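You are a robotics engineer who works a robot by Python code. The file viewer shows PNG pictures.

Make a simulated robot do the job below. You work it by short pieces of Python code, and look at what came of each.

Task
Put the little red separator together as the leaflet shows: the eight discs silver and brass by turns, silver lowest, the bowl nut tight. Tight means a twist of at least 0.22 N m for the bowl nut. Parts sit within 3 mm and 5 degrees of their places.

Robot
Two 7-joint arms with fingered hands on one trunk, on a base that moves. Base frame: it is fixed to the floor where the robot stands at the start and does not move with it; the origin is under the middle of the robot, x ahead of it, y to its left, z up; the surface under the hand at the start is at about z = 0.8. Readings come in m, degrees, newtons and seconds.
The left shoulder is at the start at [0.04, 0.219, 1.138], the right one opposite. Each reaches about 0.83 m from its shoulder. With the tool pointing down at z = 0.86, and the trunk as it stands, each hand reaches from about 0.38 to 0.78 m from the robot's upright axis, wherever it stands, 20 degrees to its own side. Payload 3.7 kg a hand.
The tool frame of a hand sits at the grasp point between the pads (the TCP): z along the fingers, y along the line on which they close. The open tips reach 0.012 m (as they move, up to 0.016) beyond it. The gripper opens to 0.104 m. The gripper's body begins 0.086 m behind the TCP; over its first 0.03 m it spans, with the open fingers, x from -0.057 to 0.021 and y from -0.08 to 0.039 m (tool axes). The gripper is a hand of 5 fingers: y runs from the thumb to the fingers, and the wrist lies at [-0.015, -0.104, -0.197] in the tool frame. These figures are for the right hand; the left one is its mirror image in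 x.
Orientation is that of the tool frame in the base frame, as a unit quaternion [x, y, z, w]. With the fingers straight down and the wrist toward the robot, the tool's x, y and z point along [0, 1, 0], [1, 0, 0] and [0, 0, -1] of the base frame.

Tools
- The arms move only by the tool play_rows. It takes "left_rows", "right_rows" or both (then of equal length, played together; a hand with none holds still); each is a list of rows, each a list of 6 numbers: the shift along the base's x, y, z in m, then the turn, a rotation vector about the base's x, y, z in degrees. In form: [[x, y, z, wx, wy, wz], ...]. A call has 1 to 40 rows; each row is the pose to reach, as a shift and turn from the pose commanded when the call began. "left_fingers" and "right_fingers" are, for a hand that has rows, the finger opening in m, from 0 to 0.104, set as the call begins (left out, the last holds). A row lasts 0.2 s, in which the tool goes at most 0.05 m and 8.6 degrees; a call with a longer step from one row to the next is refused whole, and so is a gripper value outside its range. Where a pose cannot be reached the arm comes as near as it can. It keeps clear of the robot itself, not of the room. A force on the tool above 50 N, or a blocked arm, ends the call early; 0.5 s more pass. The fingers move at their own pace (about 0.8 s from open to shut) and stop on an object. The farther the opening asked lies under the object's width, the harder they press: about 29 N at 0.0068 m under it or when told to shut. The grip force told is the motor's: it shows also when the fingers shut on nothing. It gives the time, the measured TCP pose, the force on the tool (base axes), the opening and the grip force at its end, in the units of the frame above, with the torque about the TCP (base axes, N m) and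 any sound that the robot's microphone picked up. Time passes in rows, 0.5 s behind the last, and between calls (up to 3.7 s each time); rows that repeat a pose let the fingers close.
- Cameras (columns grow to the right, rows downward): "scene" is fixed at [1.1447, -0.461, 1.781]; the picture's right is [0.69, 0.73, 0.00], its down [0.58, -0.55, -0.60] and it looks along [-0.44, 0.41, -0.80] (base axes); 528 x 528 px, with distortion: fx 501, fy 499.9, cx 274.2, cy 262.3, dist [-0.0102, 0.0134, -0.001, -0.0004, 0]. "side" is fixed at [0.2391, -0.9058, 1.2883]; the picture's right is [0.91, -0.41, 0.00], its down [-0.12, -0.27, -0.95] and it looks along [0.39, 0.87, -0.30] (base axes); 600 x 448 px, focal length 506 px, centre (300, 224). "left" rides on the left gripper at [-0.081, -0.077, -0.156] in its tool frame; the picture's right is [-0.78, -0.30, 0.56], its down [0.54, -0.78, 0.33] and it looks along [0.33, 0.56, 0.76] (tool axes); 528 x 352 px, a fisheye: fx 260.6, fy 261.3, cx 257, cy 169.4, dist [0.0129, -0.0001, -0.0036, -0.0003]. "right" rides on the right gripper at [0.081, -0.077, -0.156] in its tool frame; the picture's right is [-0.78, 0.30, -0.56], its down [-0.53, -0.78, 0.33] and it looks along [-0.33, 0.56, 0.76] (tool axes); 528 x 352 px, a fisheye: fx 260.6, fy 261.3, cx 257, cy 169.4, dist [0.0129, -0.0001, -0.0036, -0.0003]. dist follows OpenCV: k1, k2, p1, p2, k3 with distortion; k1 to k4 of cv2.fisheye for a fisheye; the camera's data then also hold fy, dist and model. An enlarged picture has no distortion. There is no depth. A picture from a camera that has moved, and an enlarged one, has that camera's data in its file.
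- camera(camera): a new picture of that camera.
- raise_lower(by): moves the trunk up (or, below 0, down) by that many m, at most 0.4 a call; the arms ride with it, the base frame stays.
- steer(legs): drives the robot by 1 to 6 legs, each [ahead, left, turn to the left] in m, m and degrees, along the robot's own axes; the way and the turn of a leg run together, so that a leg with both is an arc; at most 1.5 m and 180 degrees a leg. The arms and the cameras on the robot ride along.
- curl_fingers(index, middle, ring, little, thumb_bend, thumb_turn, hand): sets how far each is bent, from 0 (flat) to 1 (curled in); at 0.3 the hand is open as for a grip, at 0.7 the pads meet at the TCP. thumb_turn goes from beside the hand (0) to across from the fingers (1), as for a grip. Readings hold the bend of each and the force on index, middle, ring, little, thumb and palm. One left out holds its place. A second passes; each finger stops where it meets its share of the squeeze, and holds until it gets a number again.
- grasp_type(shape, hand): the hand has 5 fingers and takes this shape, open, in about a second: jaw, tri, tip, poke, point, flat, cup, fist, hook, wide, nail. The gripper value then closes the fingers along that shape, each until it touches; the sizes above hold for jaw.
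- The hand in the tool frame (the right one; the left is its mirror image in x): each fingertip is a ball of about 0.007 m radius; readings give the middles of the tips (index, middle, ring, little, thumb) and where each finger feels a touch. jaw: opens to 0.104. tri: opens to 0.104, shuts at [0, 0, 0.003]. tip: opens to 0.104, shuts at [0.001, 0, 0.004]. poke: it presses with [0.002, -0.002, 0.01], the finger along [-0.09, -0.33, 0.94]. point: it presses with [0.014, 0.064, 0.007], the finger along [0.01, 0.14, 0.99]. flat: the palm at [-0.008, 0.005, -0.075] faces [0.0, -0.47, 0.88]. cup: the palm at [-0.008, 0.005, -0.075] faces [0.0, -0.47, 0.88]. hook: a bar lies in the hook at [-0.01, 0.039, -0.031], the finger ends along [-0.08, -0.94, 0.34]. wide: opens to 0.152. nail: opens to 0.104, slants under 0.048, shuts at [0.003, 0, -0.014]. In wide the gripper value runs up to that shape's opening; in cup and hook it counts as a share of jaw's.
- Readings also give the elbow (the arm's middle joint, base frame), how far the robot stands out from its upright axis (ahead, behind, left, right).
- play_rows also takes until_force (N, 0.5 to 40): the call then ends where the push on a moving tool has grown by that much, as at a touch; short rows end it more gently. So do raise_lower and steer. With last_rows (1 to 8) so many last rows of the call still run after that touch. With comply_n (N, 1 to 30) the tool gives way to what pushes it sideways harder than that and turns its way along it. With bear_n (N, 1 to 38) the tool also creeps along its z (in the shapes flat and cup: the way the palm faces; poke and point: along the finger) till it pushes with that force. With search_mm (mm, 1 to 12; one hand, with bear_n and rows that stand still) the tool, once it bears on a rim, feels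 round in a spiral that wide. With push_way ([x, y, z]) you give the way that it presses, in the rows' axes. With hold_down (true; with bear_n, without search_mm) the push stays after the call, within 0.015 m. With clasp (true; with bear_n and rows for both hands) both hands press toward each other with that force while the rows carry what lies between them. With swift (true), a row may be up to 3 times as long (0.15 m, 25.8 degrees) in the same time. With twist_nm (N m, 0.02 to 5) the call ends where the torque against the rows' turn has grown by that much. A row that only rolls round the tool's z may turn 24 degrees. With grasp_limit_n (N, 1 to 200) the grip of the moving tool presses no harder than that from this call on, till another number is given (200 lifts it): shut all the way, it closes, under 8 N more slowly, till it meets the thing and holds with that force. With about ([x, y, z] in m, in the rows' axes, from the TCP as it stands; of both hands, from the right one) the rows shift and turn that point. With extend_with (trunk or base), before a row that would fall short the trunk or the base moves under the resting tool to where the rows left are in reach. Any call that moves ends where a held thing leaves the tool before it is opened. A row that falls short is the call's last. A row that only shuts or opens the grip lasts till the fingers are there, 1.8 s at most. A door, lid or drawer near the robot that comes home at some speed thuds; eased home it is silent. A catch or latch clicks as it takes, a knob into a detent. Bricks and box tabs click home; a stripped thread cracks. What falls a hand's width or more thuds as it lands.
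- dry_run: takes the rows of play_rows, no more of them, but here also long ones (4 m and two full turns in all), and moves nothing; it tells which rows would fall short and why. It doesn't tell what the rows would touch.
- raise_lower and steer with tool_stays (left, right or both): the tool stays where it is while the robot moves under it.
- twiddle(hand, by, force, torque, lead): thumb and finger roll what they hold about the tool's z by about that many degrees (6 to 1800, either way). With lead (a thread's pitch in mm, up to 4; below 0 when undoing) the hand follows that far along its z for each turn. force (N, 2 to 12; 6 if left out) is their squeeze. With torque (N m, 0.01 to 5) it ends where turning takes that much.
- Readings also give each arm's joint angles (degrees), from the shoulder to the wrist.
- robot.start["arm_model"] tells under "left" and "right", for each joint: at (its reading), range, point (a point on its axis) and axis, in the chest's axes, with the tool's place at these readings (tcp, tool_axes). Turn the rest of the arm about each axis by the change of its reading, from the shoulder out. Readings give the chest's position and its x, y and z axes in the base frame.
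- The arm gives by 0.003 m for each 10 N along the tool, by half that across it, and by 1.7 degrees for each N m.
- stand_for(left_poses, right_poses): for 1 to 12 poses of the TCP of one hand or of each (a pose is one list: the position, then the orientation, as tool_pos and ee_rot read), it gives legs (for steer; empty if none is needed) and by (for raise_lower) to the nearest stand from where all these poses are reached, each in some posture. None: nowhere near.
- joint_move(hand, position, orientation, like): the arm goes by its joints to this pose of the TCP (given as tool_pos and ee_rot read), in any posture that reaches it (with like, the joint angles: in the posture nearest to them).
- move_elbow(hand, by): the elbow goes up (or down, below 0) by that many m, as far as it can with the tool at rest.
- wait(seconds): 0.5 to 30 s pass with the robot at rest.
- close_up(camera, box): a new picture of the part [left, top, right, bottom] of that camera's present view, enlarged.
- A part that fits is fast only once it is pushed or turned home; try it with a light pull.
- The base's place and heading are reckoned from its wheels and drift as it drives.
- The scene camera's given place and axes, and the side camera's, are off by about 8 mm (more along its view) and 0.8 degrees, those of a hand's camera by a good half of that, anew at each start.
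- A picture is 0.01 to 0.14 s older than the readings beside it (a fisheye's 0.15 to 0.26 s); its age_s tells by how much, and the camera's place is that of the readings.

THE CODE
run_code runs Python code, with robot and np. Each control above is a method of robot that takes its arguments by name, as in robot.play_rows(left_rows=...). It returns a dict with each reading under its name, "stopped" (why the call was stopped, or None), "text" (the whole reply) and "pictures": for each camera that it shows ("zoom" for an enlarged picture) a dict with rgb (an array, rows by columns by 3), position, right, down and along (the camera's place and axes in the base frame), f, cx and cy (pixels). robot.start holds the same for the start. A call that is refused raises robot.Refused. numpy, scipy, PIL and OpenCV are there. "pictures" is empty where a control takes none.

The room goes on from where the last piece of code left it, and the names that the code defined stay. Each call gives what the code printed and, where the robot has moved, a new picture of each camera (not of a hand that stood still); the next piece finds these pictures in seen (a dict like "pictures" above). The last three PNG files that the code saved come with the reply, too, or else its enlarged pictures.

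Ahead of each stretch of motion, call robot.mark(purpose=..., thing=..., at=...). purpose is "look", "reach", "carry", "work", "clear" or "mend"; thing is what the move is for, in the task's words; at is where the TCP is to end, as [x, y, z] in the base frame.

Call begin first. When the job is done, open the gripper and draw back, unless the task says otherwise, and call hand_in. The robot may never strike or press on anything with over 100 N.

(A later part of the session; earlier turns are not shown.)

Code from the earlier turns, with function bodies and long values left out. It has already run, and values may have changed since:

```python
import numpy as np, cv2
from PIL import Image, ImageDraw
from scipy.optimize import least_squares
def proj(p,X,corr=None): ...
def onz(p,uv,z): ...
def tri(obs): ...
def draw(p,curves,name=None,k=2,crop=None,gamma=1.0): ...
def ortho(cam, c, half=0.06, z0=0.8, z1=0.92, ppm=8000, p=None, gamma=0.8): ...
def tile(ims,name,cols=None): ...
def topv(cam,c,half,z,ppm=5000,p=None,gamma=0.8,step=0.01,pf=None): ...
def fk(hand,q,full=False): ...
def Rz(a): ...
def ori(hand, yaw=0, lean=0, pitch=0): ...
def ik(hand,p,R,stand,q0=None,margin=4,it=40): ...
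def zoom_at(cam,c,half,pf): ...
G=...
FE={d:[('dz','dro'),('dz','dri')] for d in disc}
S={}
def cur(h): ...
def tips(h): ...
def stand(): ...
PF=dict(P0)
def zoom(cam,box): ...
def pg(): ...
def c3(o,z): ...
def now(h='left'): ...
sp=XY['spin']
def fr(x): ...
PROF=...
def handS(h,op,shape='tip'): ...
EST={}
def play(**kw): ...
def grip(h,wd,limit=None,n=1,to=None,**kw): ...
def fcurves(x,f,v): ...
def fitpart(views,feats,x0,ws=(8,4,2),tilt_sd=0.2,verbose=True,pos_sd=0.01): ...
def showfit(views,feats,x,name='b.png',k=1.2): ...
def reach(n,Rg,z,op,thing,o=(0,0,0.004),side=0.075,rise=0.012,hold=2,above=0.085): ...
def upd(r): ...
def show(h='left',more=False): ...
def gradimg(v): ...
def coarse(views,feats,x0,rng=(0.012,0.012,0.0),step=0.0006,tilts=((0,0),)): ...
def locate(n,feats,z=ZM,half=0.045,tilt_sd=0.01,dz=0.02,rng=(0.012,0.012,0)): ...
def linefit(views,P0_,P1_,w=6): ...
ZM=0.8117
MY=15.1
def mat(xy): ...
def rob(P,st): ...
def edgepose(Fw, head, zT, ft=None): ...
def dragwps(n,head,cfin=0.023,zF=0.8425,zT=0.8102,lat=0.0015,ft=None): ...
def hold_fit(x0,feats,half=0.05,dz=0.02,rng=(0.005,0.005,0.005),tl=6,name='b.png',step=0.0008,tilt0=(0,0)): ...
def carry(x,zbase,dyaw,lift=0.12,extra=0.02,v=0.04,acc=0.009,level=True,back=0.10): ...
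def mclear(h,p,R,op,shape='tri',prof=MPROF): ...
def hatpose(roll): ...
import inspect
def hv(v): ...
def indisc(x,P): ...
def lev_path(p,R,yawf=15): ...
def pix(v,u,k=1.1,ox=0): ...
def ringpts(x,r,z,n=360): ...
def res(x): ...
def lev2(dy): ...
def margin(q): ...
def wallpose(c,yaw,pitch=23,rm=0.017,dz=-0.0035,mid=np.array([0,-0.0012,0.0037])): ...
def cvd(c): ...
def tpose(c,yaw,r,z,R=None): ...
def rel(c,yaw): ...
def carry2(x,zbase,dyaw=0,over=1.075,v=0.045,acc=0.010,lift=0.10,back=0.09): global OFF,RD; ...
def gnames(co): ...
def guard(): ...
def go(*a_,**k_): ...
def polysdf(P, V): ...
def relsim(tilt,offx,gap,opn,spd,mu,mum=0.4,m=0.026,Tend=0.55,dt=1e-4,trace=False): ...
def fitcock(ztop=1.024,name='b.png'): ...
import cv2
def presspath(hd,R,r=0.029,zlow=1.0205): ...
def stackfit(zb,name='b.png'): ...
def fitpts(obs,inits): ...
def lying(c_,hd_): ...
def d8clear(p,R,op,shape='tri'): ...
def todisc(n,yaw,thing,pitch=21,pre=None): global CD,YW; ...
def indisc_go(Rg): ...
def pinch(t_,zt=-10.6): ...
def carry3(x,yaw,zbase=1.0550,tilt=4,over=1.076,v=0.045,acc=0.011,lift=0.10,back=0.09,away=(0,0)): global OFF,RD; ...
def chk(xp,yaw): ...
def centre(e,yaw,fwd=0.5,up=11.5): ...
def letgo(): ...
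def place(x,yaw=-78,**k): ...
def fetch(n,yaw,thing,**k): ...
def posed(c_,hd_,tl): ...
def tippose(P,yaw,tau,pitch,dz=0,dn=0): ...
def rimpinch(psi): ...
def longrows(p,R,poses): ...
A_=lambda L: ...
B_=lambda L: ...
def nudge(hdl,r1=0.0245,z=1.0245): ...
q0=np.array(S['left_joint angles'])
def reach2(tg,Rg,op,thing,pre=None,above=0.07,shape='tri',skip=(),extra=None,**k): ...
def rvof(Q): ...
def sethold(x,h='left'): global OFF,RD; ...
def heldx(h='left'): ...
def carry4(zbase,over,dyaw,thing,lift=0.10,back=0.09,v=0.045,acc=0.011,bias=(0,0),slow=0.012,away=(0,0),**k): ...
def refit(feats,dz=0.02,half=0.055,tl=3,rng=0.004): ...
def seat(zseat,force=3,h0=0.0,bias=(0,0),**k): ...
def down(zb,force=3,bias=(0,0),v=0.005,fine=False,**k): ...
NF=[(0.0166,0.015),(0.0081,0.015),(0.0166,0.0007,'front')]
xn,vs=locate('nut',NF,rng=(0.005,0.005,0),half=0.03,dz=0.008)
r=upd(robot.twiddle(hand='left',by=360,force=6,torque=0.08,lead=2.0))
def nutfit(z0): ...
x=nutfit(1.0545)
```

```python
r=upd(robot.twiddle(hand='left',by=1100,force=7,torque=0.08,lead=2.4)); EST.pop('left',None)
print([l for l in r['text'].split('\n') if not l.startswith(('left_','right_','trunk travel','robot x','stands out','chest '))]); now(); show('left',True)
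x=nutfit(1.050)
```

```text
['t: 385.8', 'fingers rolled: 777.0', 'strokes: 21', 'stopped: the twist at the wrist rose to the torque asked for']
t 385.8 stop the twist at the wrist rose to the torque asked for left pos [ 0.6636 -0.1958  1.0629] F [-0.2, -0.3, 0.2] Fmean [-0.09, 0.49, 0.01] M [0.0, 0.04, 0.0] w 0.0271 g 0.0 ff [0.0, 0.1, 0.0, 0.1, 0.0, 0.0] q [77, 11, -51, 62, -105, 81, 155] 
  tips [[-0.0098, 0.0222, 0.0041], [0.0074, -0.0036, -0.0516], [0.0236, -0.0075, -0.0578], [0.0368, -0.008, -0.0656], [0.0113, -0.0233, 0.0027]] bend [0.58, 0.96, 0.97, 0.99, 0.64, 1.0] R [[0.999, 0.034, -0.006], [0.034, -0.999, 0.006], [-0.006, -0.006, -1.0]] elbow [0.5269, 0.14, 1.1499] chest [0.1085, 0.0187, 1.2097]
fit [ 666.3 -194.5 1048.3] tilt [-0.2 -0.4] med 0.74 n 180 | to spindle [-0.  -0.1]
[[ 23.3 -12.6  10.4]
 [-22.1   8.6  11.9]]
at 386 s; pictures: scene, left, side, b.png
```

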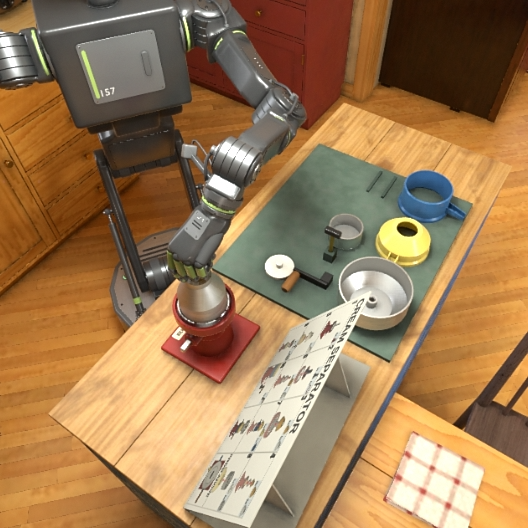

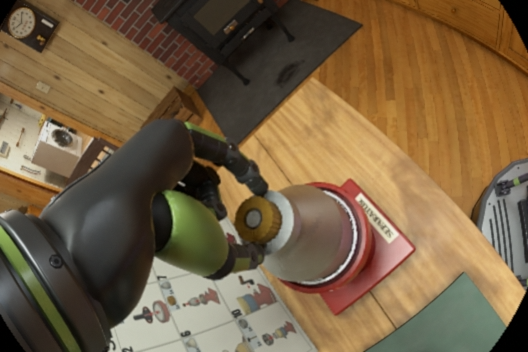

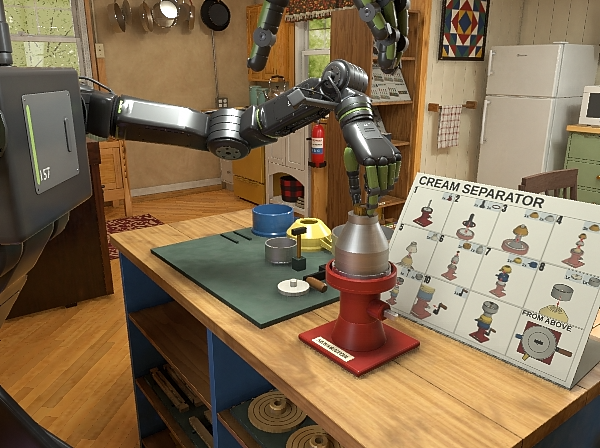

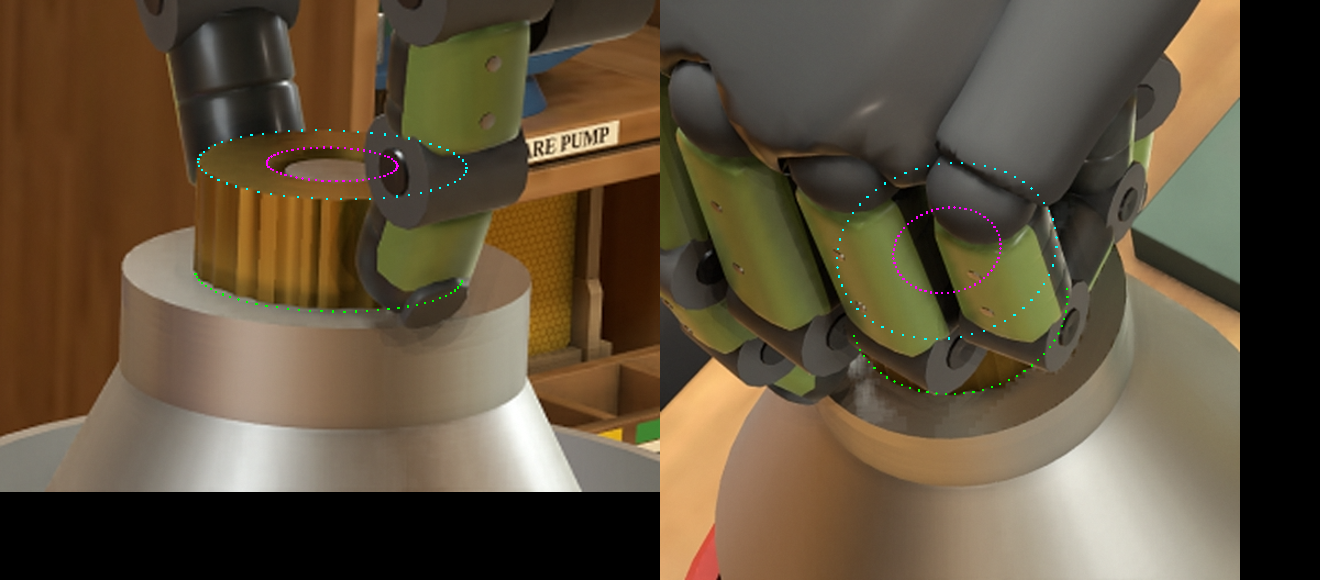

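```python
robot.mark(purpose='work',thing='tighten the bowl nut',at=[*map(float,sp),1.063])
play(left_rows=[[0.002,0.0006,0,0,0,0]]*2,left_fingers=0.042,grasp_limit_n=200); now(); print(((tips('left')[[0,4]]-x[:3])@Rz(-88)*1e3).round(1))
r=play(left_rows=[[0]*6]*3,left_fingers=0.0,grasp_limit_n=27); now(); show('left',True); print(r['text'])
nz0=zoom('left',[235,190,285,245])
```

```text
[[ 28.7   0.4   9.3]
 [-27.2   0.7   9.7]]
t 388.2 stop None left pos [ 0.667  -0.1956  1.0615] F [0.7, 0.6, 0.0] Fmean [0.26, 0.26, 0.1] M [-0.03, 0.02, 0.08] w 0.0223 g 27.2 ff [26.8, 0.0, 0.0, 0.0, 27.5, 0.1] q [77, 11, -50, 61, -105, 81, 155] touch [[-0.0014, 0.0157, 0.0042], None, None, None, [-0.0001, -0.0159, 0.0027]]
  tips [[-0.0014, 0.0198, 0.0044], [0.0075, -0.0036, -0.0561], [0.0251, -0.0057, -0.0629], [0.0376, -0.0071, -0.0693], [-0.001, -0.0213, 0.003]] bend [0.6, 0.99, 1.0, 1.0, 0.6, 1.0] R [[0.999, 0.037, -0.004], [0.037, -0.999, 0.007], [-0.004, -0.007, -1.0]] elbow [0.5288, 0.14, 1.1521] chest [0.109, 0.0187, 1.2097]
t: 388.2
left_tool_pos: [0.6674, -0.1954, 1.0621]
left_ee_rot: [1.0, 0.017, -0.001, -0.003]
left_ft_force: [0.7, 0.6, 0.0]
left_mean force: [0.26, 0.26, 0.1]
left_moment: [-0.03, 0.02, 0.08]
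left_width: 0.0223
left_grasp_force: 27.2
left_shape: tip
left_bend: [0.6, 0.99, 1.0, 1.0, 0.6, 1.0]
left_finger forces: [26.8, 0.0, 0.0, 0.0, 27.5, 0.1]
left_fingertips: [[-0.0014, 0.0198, 0.0044], [0.0075, -0.0036, -0.0561], [0.0251, -0.0057, -0.0629], [0.0376, -0.0071, -0.0693], [-0.001, -0.0213, 0.003]]
left_touch: [[-0.0014, 0.0157, 0.0042], -, -, -, [-0.0001, -0.0159, 0.0027]]
left_joint angles: [77.1, 10.7, -50.5, 61.3, -105.2, 81.0, 154.8]
left_elbow: [0.5288, 0.14, 1.1521]
right_tool_pos: [0.4383, -0.5026, 1.2901]
right_ee_rot: [0.914, 0.407, 0.001, -0.001]
right_ft_force: [-0.6, 0.3, -0.3]
right_mean force: [-0.09, -0.15, 0.0]
right_moment: [-0.03, -0.03, 0.03]
right_width: 0.1037
right_grasp_force: 0.2
right_shape: jaw
right_bend: [0.3, 0.3, 0.3, 0.3, 0.3, 0.97]
right_finger forces: [0.0, 0.0, 0.0, 0.0, 0.1, 0.0]
right_fingertips: [[0.0063, 0.0583, 0.0032], [-0.0108, 0.0593, 0.0038], [-0.0282, 0.0597, 0.0005], [-0.0426, 0.0576, -0.02], [0.0003, -0.059, 0.0018]]
right_joint angles: [127.1, 57.4, -88.0, 88.1, -99.7, 99.6, -133.8]
right_elbow: [0.1057, -0.4907, 1.32]
left joints allow a turn about the tool's z of: [30.0, -10.0]
trunk travel left (down, up): [-0.446, 0.026]
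robot x, y, heading: [0.1061, 0.0245, -21.4]
stands out: [0.668, 0.309, 0.341, 0.542]
chest position: [0.109, 0.0187, 1.2097]
chest axes: [[0.9306, -0.366, -0.0032], [0.366, 0.9306, 0.0012], [0.0025, -0.0023, 1.0]]
at 388 s; pictures: scene, left, side, 1089_zoom.png
```

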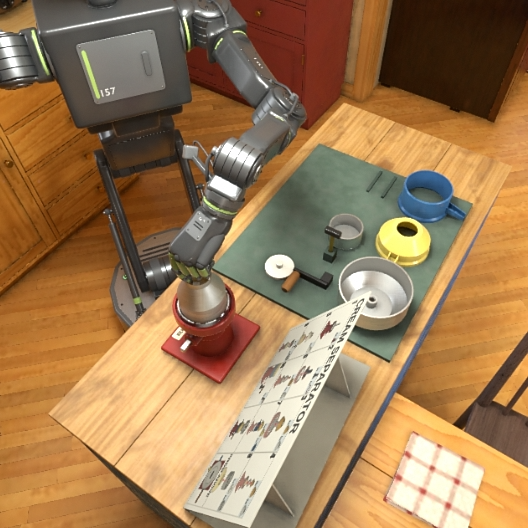

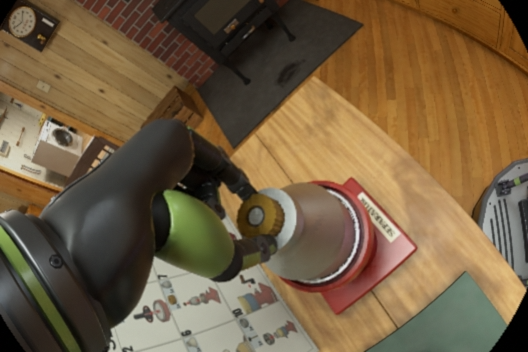

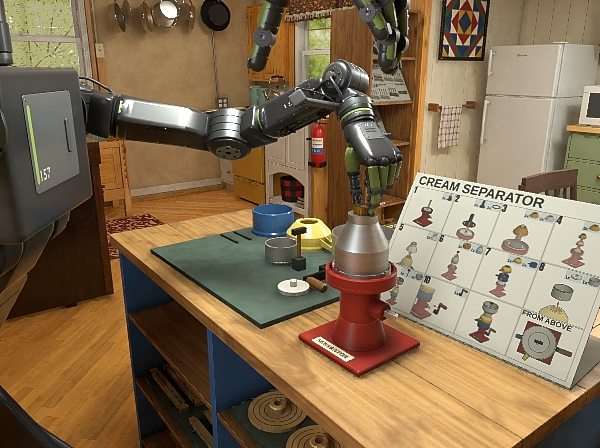

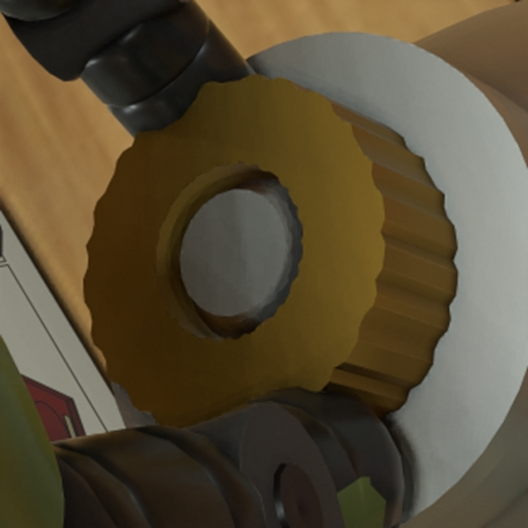

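```python
rows=[[0,0,-0.00001*i,0,0,-2.5*i] for i in range(1,13)]
print(robot.dry_run(left_rows=rows)['text'][:150])
r=play(left_rows=rows,twist_nm=0.26); p,R=now(); show('left',True); print('yaw',np.degrees(np.arctan2(R[1,1],R[0,1])))
nz1=zoom('left',[235,190,285,245]); tile([draw(nz0,[],k=1),draw(nz1,[],k=1)],'a.png')
```

```text
every row is in reach
left fingertips at the last pose, as now bent (base frame): [[0.656, -0.213, 1.058], [0.675, -0.196, 1.118], [0.691, -0.203, 1.1
>> stopped in row 11 (left hand): the torque grew by the amount asked; the commanded pose is now the measured one
t 391.7 stop stopped in row 11 (left hand): the torque grew by the amount asked; the commanded pose is now the measured one left pos [ 0.6673 -0.1944  1.0613] F [0.4, -1.9, -0.5] Fmean None M [-0.03, -0.01, 0.32] w 0.0219 g 27.1 ff [30.1, 0.1, 0.0, 0.0, 27.6, 0.0] q [82, 4, -49, 42, -95, 89, 124] touch [[-0.0009, 0.017, 0.0045], None, None, None, [0.0003, -0.0156, 0.0027]]
  tips [[0.0, 0.0197, 0.0047], [0.0082, -0.0034, -0.0584], [0.0252, -0.0046, -0.0657], [0.0367, -0.0051, -0.0712], [-0.001, -0.0213, 0.003]] bend [0.59, 1.0, 1.0, 1.0, 0.6, 1.0] R [[0.936, -0.352, -0.001], [-0.352, -0.936, 0.003], [-0.002, -0.002, -1.0]] elbow [0.5202, 0.1043, 1.1755] chest [0.1089, 0.0187, 1.2097]
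yaw -110.62573317838691
at 392 s; pictures: scene, left, side, a.png
```

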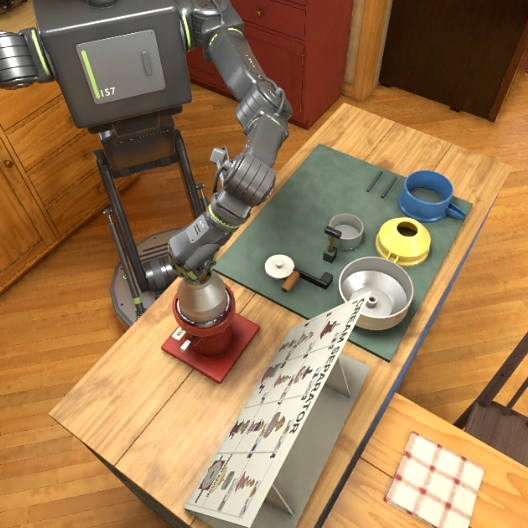

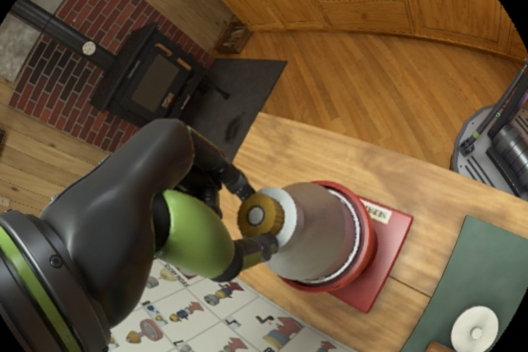

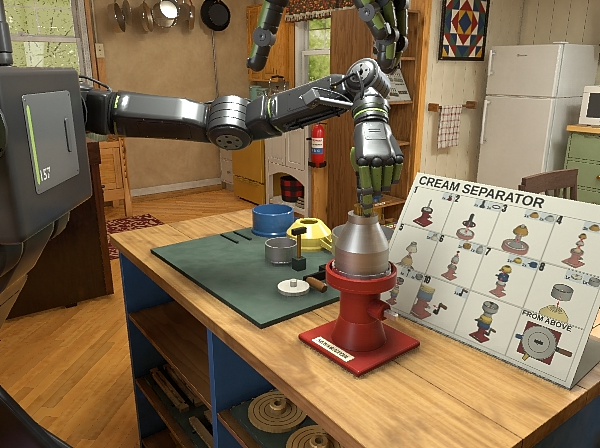

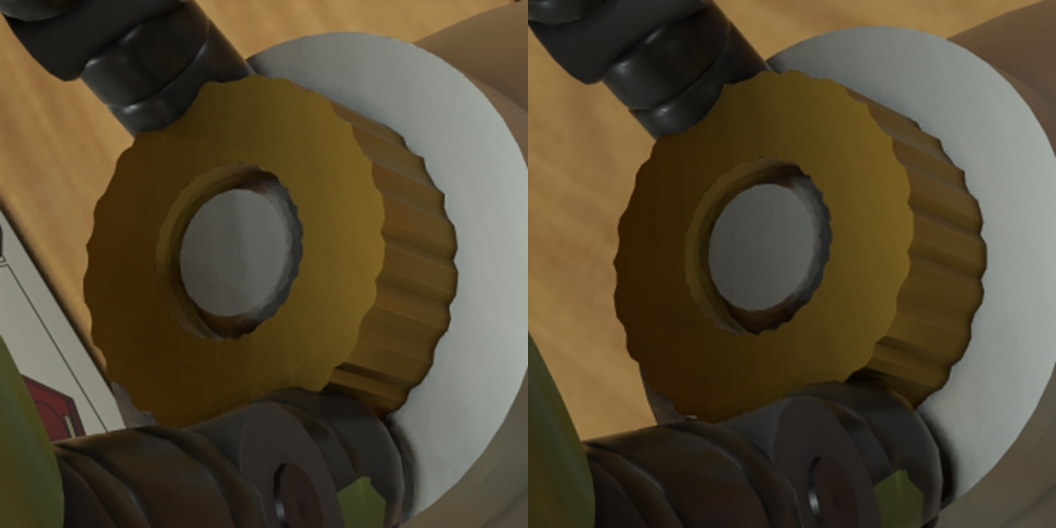

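```python
a=zoom('side',[385,240,485,335]); b=zoom('side',[470,250,580,380]); c=zoom('side',[480,305,565,380])
tile([draw(v,[],k=1.1) for v in(a,b,c)],'a.png')
a=zoom_at('scene',c3('blue',0.845)+[0.02,0,0],0.115,PF['scene']); b=zoom_at('scene',c3('yel',0.845)+[0,-0.02,0],0.115,PF['scene']); c=zoom_at('side',(c3('yel',0.845)+c3('blue',0.845))/2,0.12,PF['side'])
tile([draw(v,[],k=1.1) for v in(a,b,c)],'b.png')
print(PROF)
```

```text
{'disc': [(0, 0.0343), (0.03, 0.018)], 'top': [(0, 0.0343), (0.03, 0.018), (0.045, 0.018)], 'dist': [(0, 0.0315), (0.026, 0.0165), (0.027, 0.0123), (0.078, 0.0123)], 'nut': [(0, 0.017), (0.015, 0.017)], 'flo': [(0, 0.035), (0.013, 0.035), (0.0135, 0.008), (0.027, 0.008)], 'hood': [(0, 0.0462), (0.041, 0.0462), (0.085, 0.0255), (0.098, 0.0255)], 'cham': [(0, 0.042), (0.049, 0.042)], 'blue': [(0, 0.066), (0.011, 0.066), (0.012, 0.0615), (0.069, 0.0615)], 'yel': [(0, 0.066), (0.011, 0.066), (0.012, 0.062), (0.036, 0.062), (0.067, 0.036)], 'tank': [(0, 0.05), (0.035, 0.08), (0.086, 0.08)], 'tap': [(0, 0.018), (0.031, 0.018), (0.032, 0.006), (0.09, 0.006), (0.091, 0.022), (0.107, 0.022)]}
at 392 s; pictures: a.png, b.png
```

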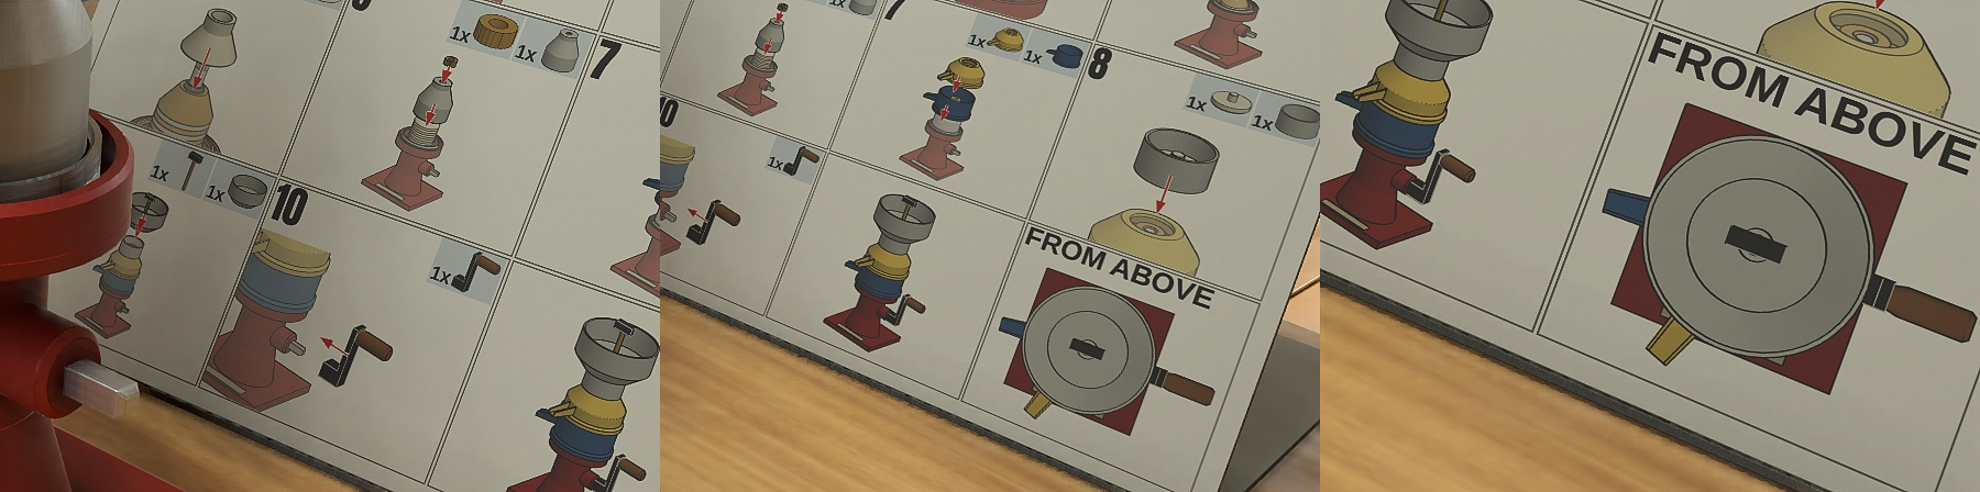

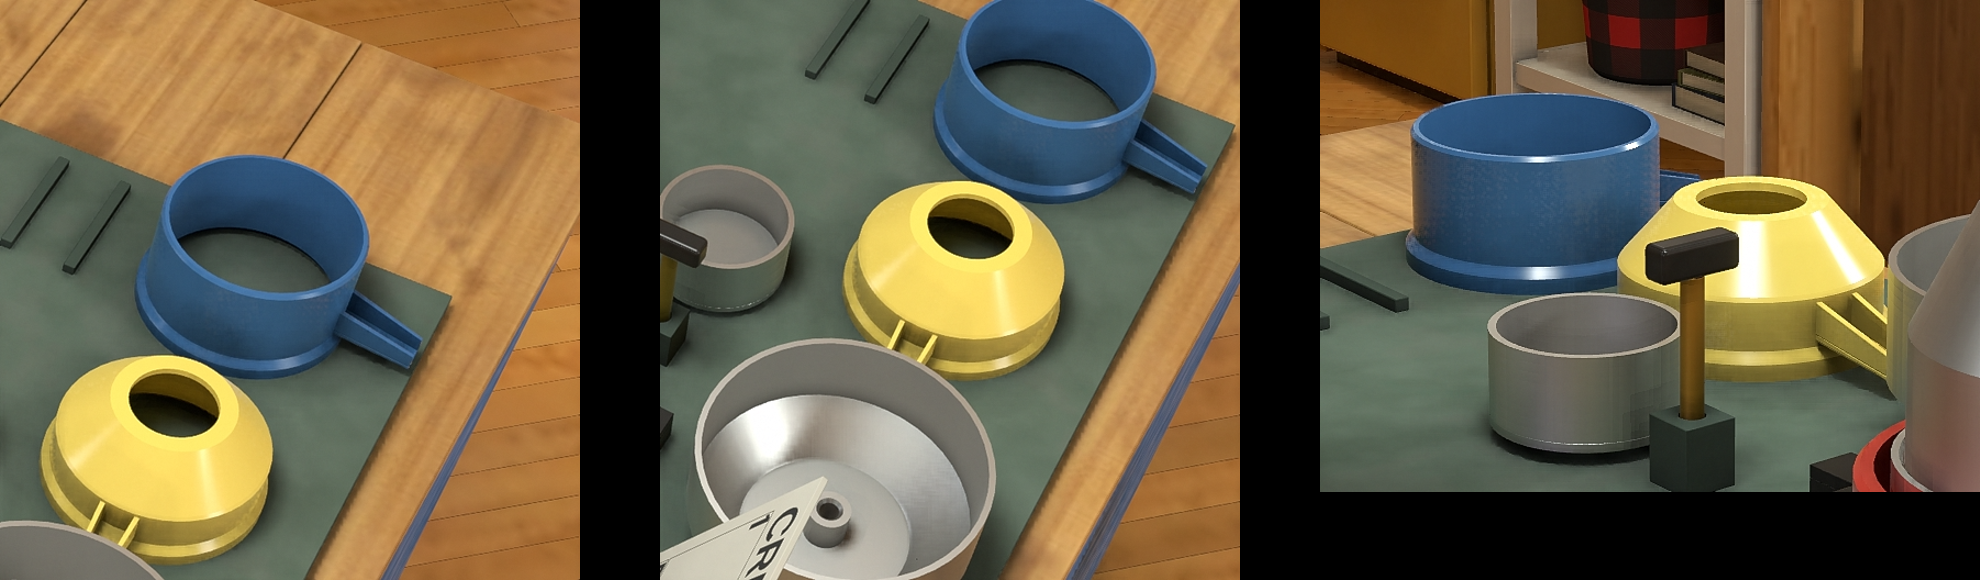

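```python
v=zoom('side',[485,308,570,378]); k_=1
c=zoom('side',[480,305,565,380])
src_=(np.array([(1686,103),(1907,184),(1831,393),(1611,303)],float)-[1320,0])/1.1
dst_=np.array([(250,250),(650,250),(650,650),(250,650)],float)
Hm=cv2.getPerspectiveTransform(src_.astype(np.float32),dst_.astype(np.float32))
im=cv2.warpPerspective(c['rgb'],Hm,(950,900),flags=cv2.INTER_CUBIC)
from PIL import ImageDraw
I_=Image.fromarray(im); D_=ImageDraw.Draw(I_)
for a_ in(95,160,-90): D_.line([(450,450),(450-330*np.sin(np.radians(a_)),450-330*np.cos(np.radians(a_)))],fill=(0,255,0))
D_.ellipse([450-200,450-200,450+200,450+200],outline=(255,0,255)); I_.save('a.png')
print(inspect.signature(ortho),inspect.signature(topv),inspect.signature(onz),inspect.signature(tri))
```

```text
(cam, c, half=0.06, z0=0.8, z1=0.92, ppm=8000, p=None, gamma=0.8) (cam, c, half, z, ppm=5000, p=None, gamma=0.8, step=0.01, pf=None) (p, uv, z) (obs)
at 392 s; pictures: a.png
```

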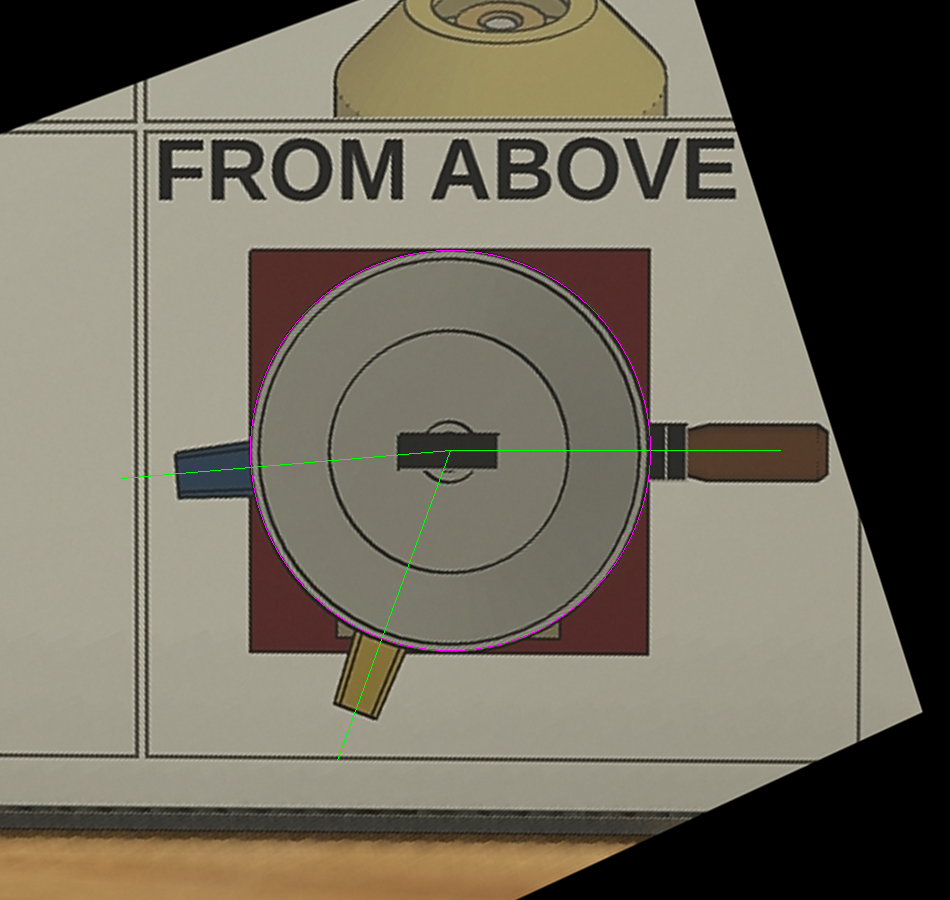

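```python
vb=zoom_at('scene',c3('blue',0.83)+[0.085,0.024,0],0.045,PF['scene']); vy=zoom_at('scene',c3('yel',0.83)+[0.012,-0.07,0],0.04,PF['scene']); vy2=zoom_at('side',c3('yel',0.83)+[0.012,-0.08,0],0.045,PF['side'])
tile([draw(v,[],k=1.1,gamma=0.8) for v in(vb,vy,vy2)],'a.png')
def plate(my,z=0.8126,h=0.08,c=None):
    c=sp if c is None else c
    return np.concatenate([np.r_[c,z]+np.linspace(Rz(my+a_)@[h,-h,0],Rz(my+a_)@[h,h,0],30) for a_ in(0,90,180,270)])
vp=zoom_at('scene',np.array([*sp,0.81]),0.125,PF['scene']); vp2=zoom_at('side',np.array([*sp,0.83]),0.125,PF['side'])
tile([draw(v,[plate(MY,0.8006)],k=1.5) for v in(vp,vp2)],'b.png'); print(MY)
```

```text
15.1
at 392 s; pictures: a.png, b.png
```

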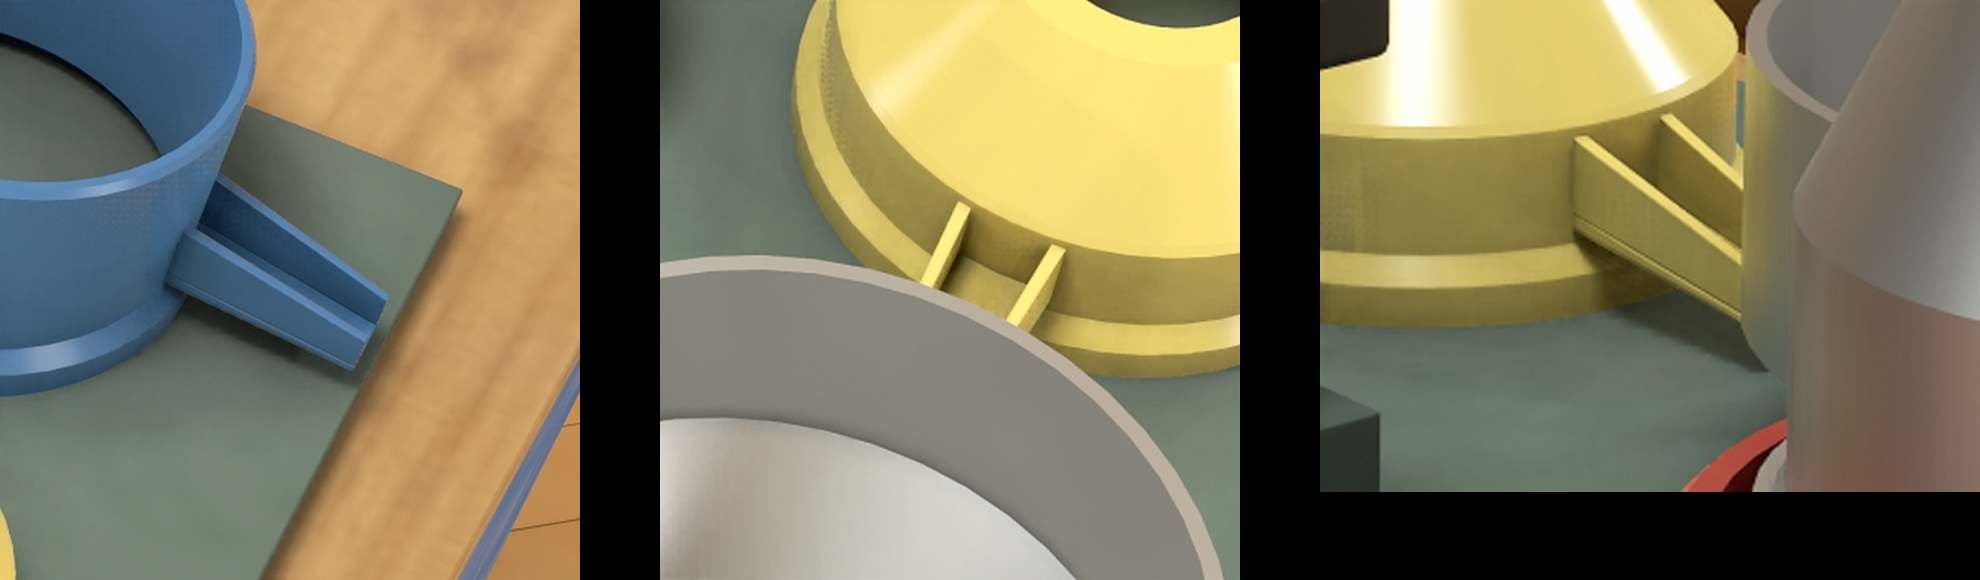

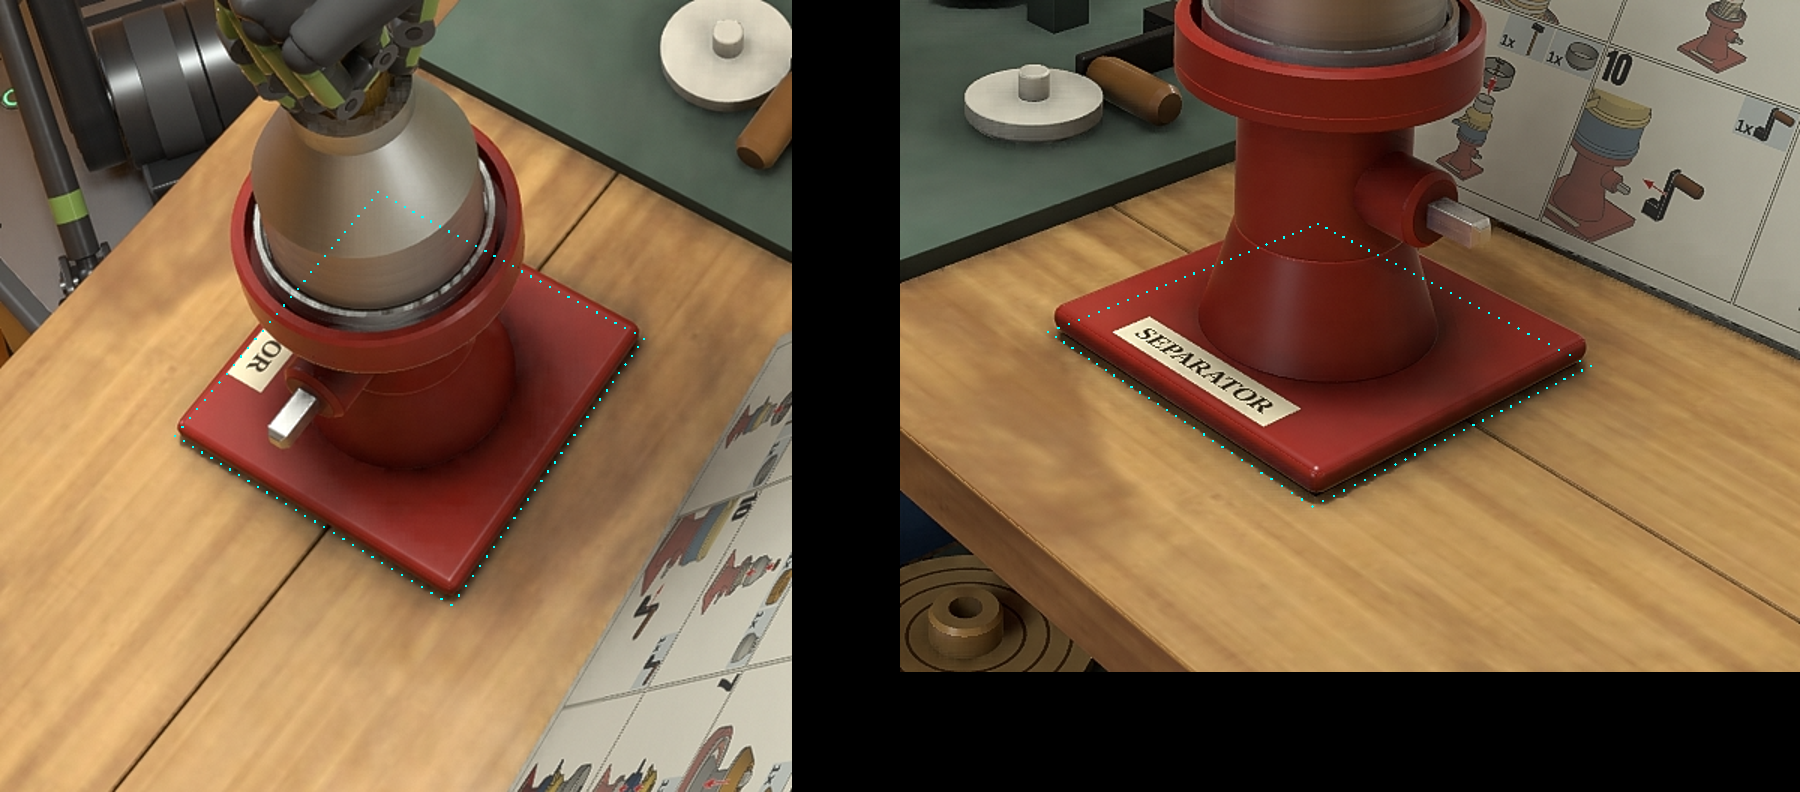

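```python
print({k:round(float(v),4) for k,v in G.items()}); print(FE['blue'],FE['yel'],FE['cham'],FE['tank'])
BF=[(0.0612,0.0680,'back'),(0.0570,0.0688),(0.066,0.001,'front'),('sil',0.0618,0.014,0.0618,0.066)]
vs=[zoom_at(k,c3('blue',0.845),0.085,PF[k]) for k in('side','scene')]
def ringcv(c,L): return [ringpts(np.r_[c,0,0],r_,z_,90) for r_,z_ in L]
vs2=[zoom_at(k,c3('yel',0.845),0.085,PF[k]) for k in('side','scene')]
tile([draw(v,ringcv(c3('blue',ZM),[(.0615,.0688),(.0575,.0688),(.066,.001),(.066,.008)]),k=1.5) for v in vs],'a.png')
tile([draw(v,ringcv(c3('yel',ZM),[(.0256,.067),(.033,.067),(.062,.036),(.066,.001),(.066,.008)]),k=1.5) for v in vs2],'b.png')
```

```text
{'dz': 0.8417, 'dro': 0.018, 'dri': 0.0129, 'tz': 0.8567, 'tro': 0.018, 'tri': 0.0129, 'hz': 0.9096, 'hro': 0.0255, 'hri': 0.0087, 'cz': 0.8607, 'cro': 0.042, 'cri': 0.0383, 'fz': 0.8247, 'fr': 0.035, 'yz': 0.8787, 'yr': 0.0256, 'kz': 0.8977, 'kro': 0.0798, 'kri': 0.0762, 'bz': 0.8805, 'br': 0.0578, 'rz': 0.8236, 'rro': 0.0464, 'rri': 0.0388, 'nz': 0.8267, 'nro': 0.0168, 'nri': 0.0081, 'sz': 0.8896, 'sr': 0.0084, 'lz': 0.9565, 'lr': 0.051, 'oz': 0.9525, 'orr': 0.0558, 'pz': 1.0623, 'pr': 0.006}
[('bz', 'br')] [('yz', 'yr')] [('cz', 'cro'), ('cz', 'cri')] [('kz', 'kro'), ('kz', 'kri')]
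at 392 s; pictures: a.png, b.png
```

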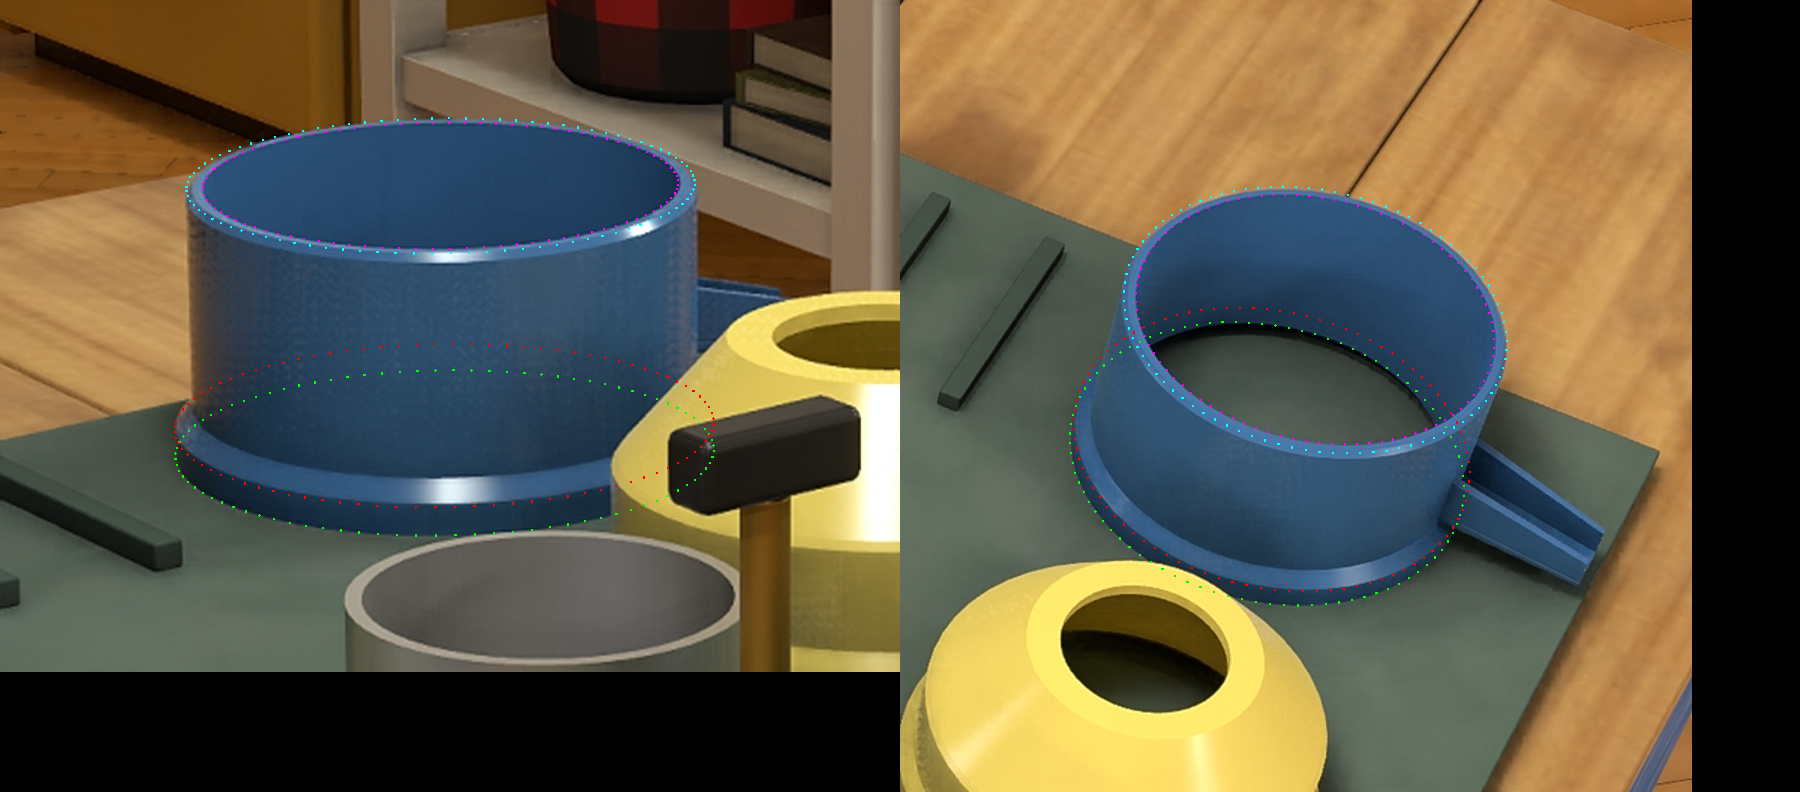

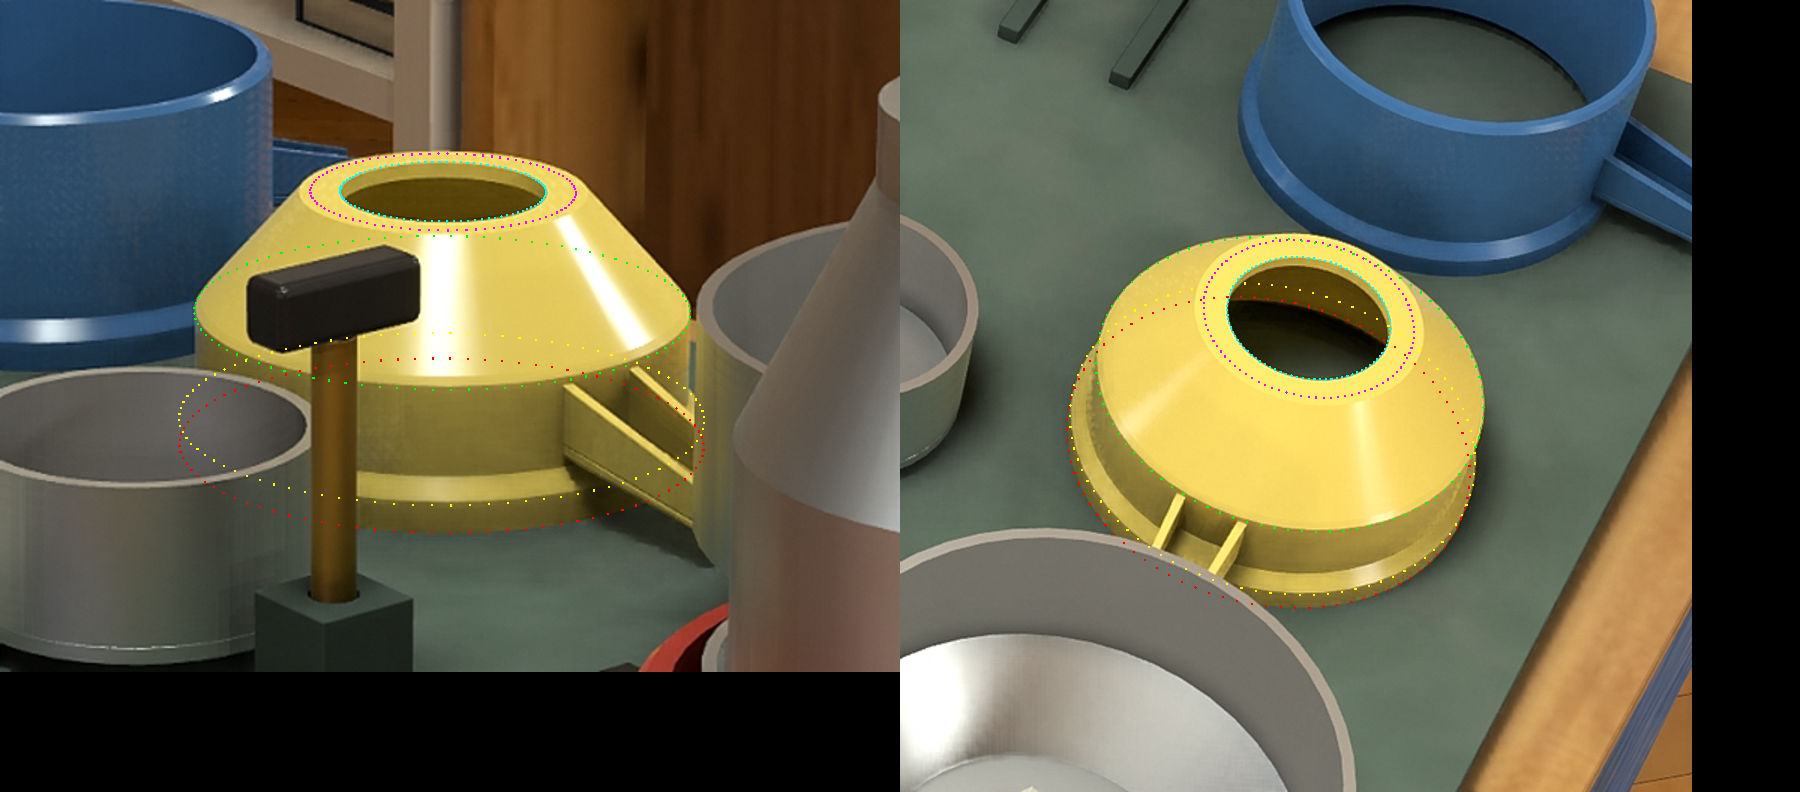

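```python
def spoutfit(c,obs,th0,R_=0.0617):
    def pts(a):
        th,h,zr,zt,ht=a; rr=np.sqrt(R_**2-h*h)
        return {k:np.array(c)+Rz(th)@v_ for k,v_ in dict(rl=[rr,h,zr],rr=[rr,-h,zr],tl=[0.110,ht,zt],tr=[0.110,-ht,zt]).items()}
    def rs(a):
        P_=pts(a); return np.r_[np.concatenate([proj(v,P_[k][None])[0]-np.array(u_) for v,k,u_ in obs]),(a[3]-0.02)*20,(a[4]-0.0093)*500]
    s=least_squares(rs,[th0,0.012,0.034,0.02,0.0093],x_scale=[1,.001,.001,.001,.001]); print(s.x.round(4),s.fun.round(1)); return s.x
k_=1.1; U_=lambda u_,o=0:(np.array(u_)-[o,0])/k_
sb=spoutfit(c3('blue',ZM),[(vb,'rr',U_((186,232))),(vb,'rl',U_((222,178))),(vb,'tr',U_((363,343))),(vb,'tl',U_((389,298)))],16)
sy=spoutfit(c3('yel',ZM),[(vy,'rr',U_((960,202),660)),(vy,'rl',U_((1066,250),660)),(vy2,'rr',U_((1575,140),1320)),(vy2,'rl',U_((1672,115),1320))],-80)
print(handS('left',0.14,'wide')[::4].round(3).tolist())
```

```text
[1.42357e+01 1.06000e-02 3.50000e-02 2.15000e-02 8.80000e-03] [-2.4 -1.9 -6.2 -1.5  1.6  0.8  0.9  0.3  0.  -0.2]
[-7.47136e+01  1.18000e-02  3.44000e-02  2.00000e-02  9.30000e-03] [ 0.7  0.7  1.4  0.2 -1.  -0.1 -2.2 -0.1  0.   0. ]
[[-0.012, 0.03, -0.083, 0.011], [-0.005, 0.052, -0.037, 0.009], [-0.003, 0.058, -0.02, 0.008], [-0.001, 0.068, -0.011, 0.008], [0.0, -0.036, -0.088, 0.016], [0.0, -0.054, -0.052, 0.012], [0.0, -0.065, -0.02, 0.009], [0.0, -0.074, -0.012, 0.009], [0.012, 0.045, -0.06, 0.01], [0.012, 0.06, -0.031, 0.009], [0.011, 0.065, -0.014, 0.008], [0.011, 0.077, -0.009, 0.008], [0.03, 0.051, -0.05, 0.01], [0.029, 0.061, -0.029, 0.008], [0.028, 0.068, -0.017, 0.008], [0.049, 0.025, -0.082, 0.011], [0.045, 0.058, -0.05, 0.009], [0.044, 0.063, -0.04, 0.008], [0.043, 0.071, -0.033, 0.008], [-0.009, 0.005, -0.096, 0.014], [0.01, 0.02, -0.088, 0.013], [0.011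, -0.04, -0.122, 0.017], [0.028, -0.025, -0.113, 0.016], [0.042, -0.01, -0.105, 0.015], [0.015, -0.071, -0.154, 0.045], [-0.081, -0.077, -0.156, 0.022], [-0.07, -0.08, -0.165, 0.02]]
at 392 s; pictures: none, as the robot has not moved
```

```python
print(stand(), q0)
SEEDS=[np.array(s_,float) for s_ in([30,55,-55,100,25,-65,30],[70,10,-60,60,20,-90,30],[40,80,-80,70,70,-70,0],[60,30,-40,50,0,-80,60],[80,40,-90,60,60,-80,-30],[50,30,-30,60,-10,-80,120])]
def bestik(p_,R_,st=None,hand='left',seeds=SEEDS,neg=True):
    st=stand() if st is None else st; out=None
    for s_ in seeds:
        q,ep,er,Pj=ik(hand,p_,R_,st,s_.copy())
        if ep<0.0008 and er<0.4 and (q[5]<0 or not neg):
            m_=margin(q).min()
            if out is None or m_>out[0]: out=(m_,q,Pj)
    return out
def stz(dz):
    s_=list(stand()); s_[-1]+=dz; return s_
fm=lambda o:'--' if o is None else '%d(j%d)'%(o[0],margin(o[1]).argmin()+1)
for dz in(0,-0.05,-0.10):
    print(dz,[ (y0,fm(bestik(c3('blue',0.864),ori('left',y0),stz(dz))),fm(bestik(c3('blue',0.97),ori('left',y0+10),stz(dz))),fm(bestik(np.r_[sp,1.135],ori('left',y0+95),stz(dz))),fm(bestik(np.r_[sp,0.996],ori('left',y0+95),stz(dz)))) for y0 in(-85,-75,-65,-55,-45)])
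```

```text
(0.1089, 0.0187, np.float64(-21.46944879586433), 1.2097) [  58.8   15.8  -35.4   83.2 -114.9   62.7  163.2]
0 [(-85, '--', '--', '14(j6)', '17(j6)'), (-75, '--', '18(j4)', '13(j6)', '13(j6)'), (-65, '--', '35(j4)', '11(j6)', '12(j6)'), (-55, '19(j4)', '43(j6)', '9(j6)', '10(j6)'), (-45, '36(j4)', '52(j6)', '--', '7(j2)')]
-0.05 [(-85, '--', '--', '14(j6)', '13(j6)'), (-75, '--', '20(j4)', '12(j6)', '12(j6)'), (-65, '--', '32(j6)', '10(j6)', '10(j6)'), (-55, '30(j4)', '42(j6)', '5(j2)', '8(j6)'), (-45, '43(j4)', '49(j6)', '--', '7(j2)')]
-0.1 [(-85, '--', '--', '14(j6)', '15(j6)'), (-75, '--', '16(j4)', '12(j6)', '13(j6)'), (-65, '17(j4)', '25(j6)', '7(j2)', '12(j6)'), (-55, '35(j4)', '34(j6)', '--', '10(j6)'), (-45, '44(j6)', '41(j6)', '--', '5(j6)')]
at 392 s; pictures: none, as the robot has not moved
```

```python
def chestT():
    return np.array(S['chest position']),np.array(S['chest axes']).T
o_=fk('left',np.array(S['left_joint angles'])); print([np.round(a_,3) if not isinstance(a_,(int,float)) else a_ for a_ in o_][:2])
cp,cR=chestT(); print(cp+cR@o_[0], cur('left')[0])
```

```text
[array([ 0.596,  0.002, -0.143]), array([[ 1.   ,  0.012,  0.008],
       [ 0.012, -1.   ,  0.   ],
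       [ 0.008, -0.   , -1.   ]])]
[ 0.66386368 -0.19691806  1.06532309] [ 0.66726799 -0.19436472  1.06128302]
at 392 s; pictures: none, as the robot has not moved
```

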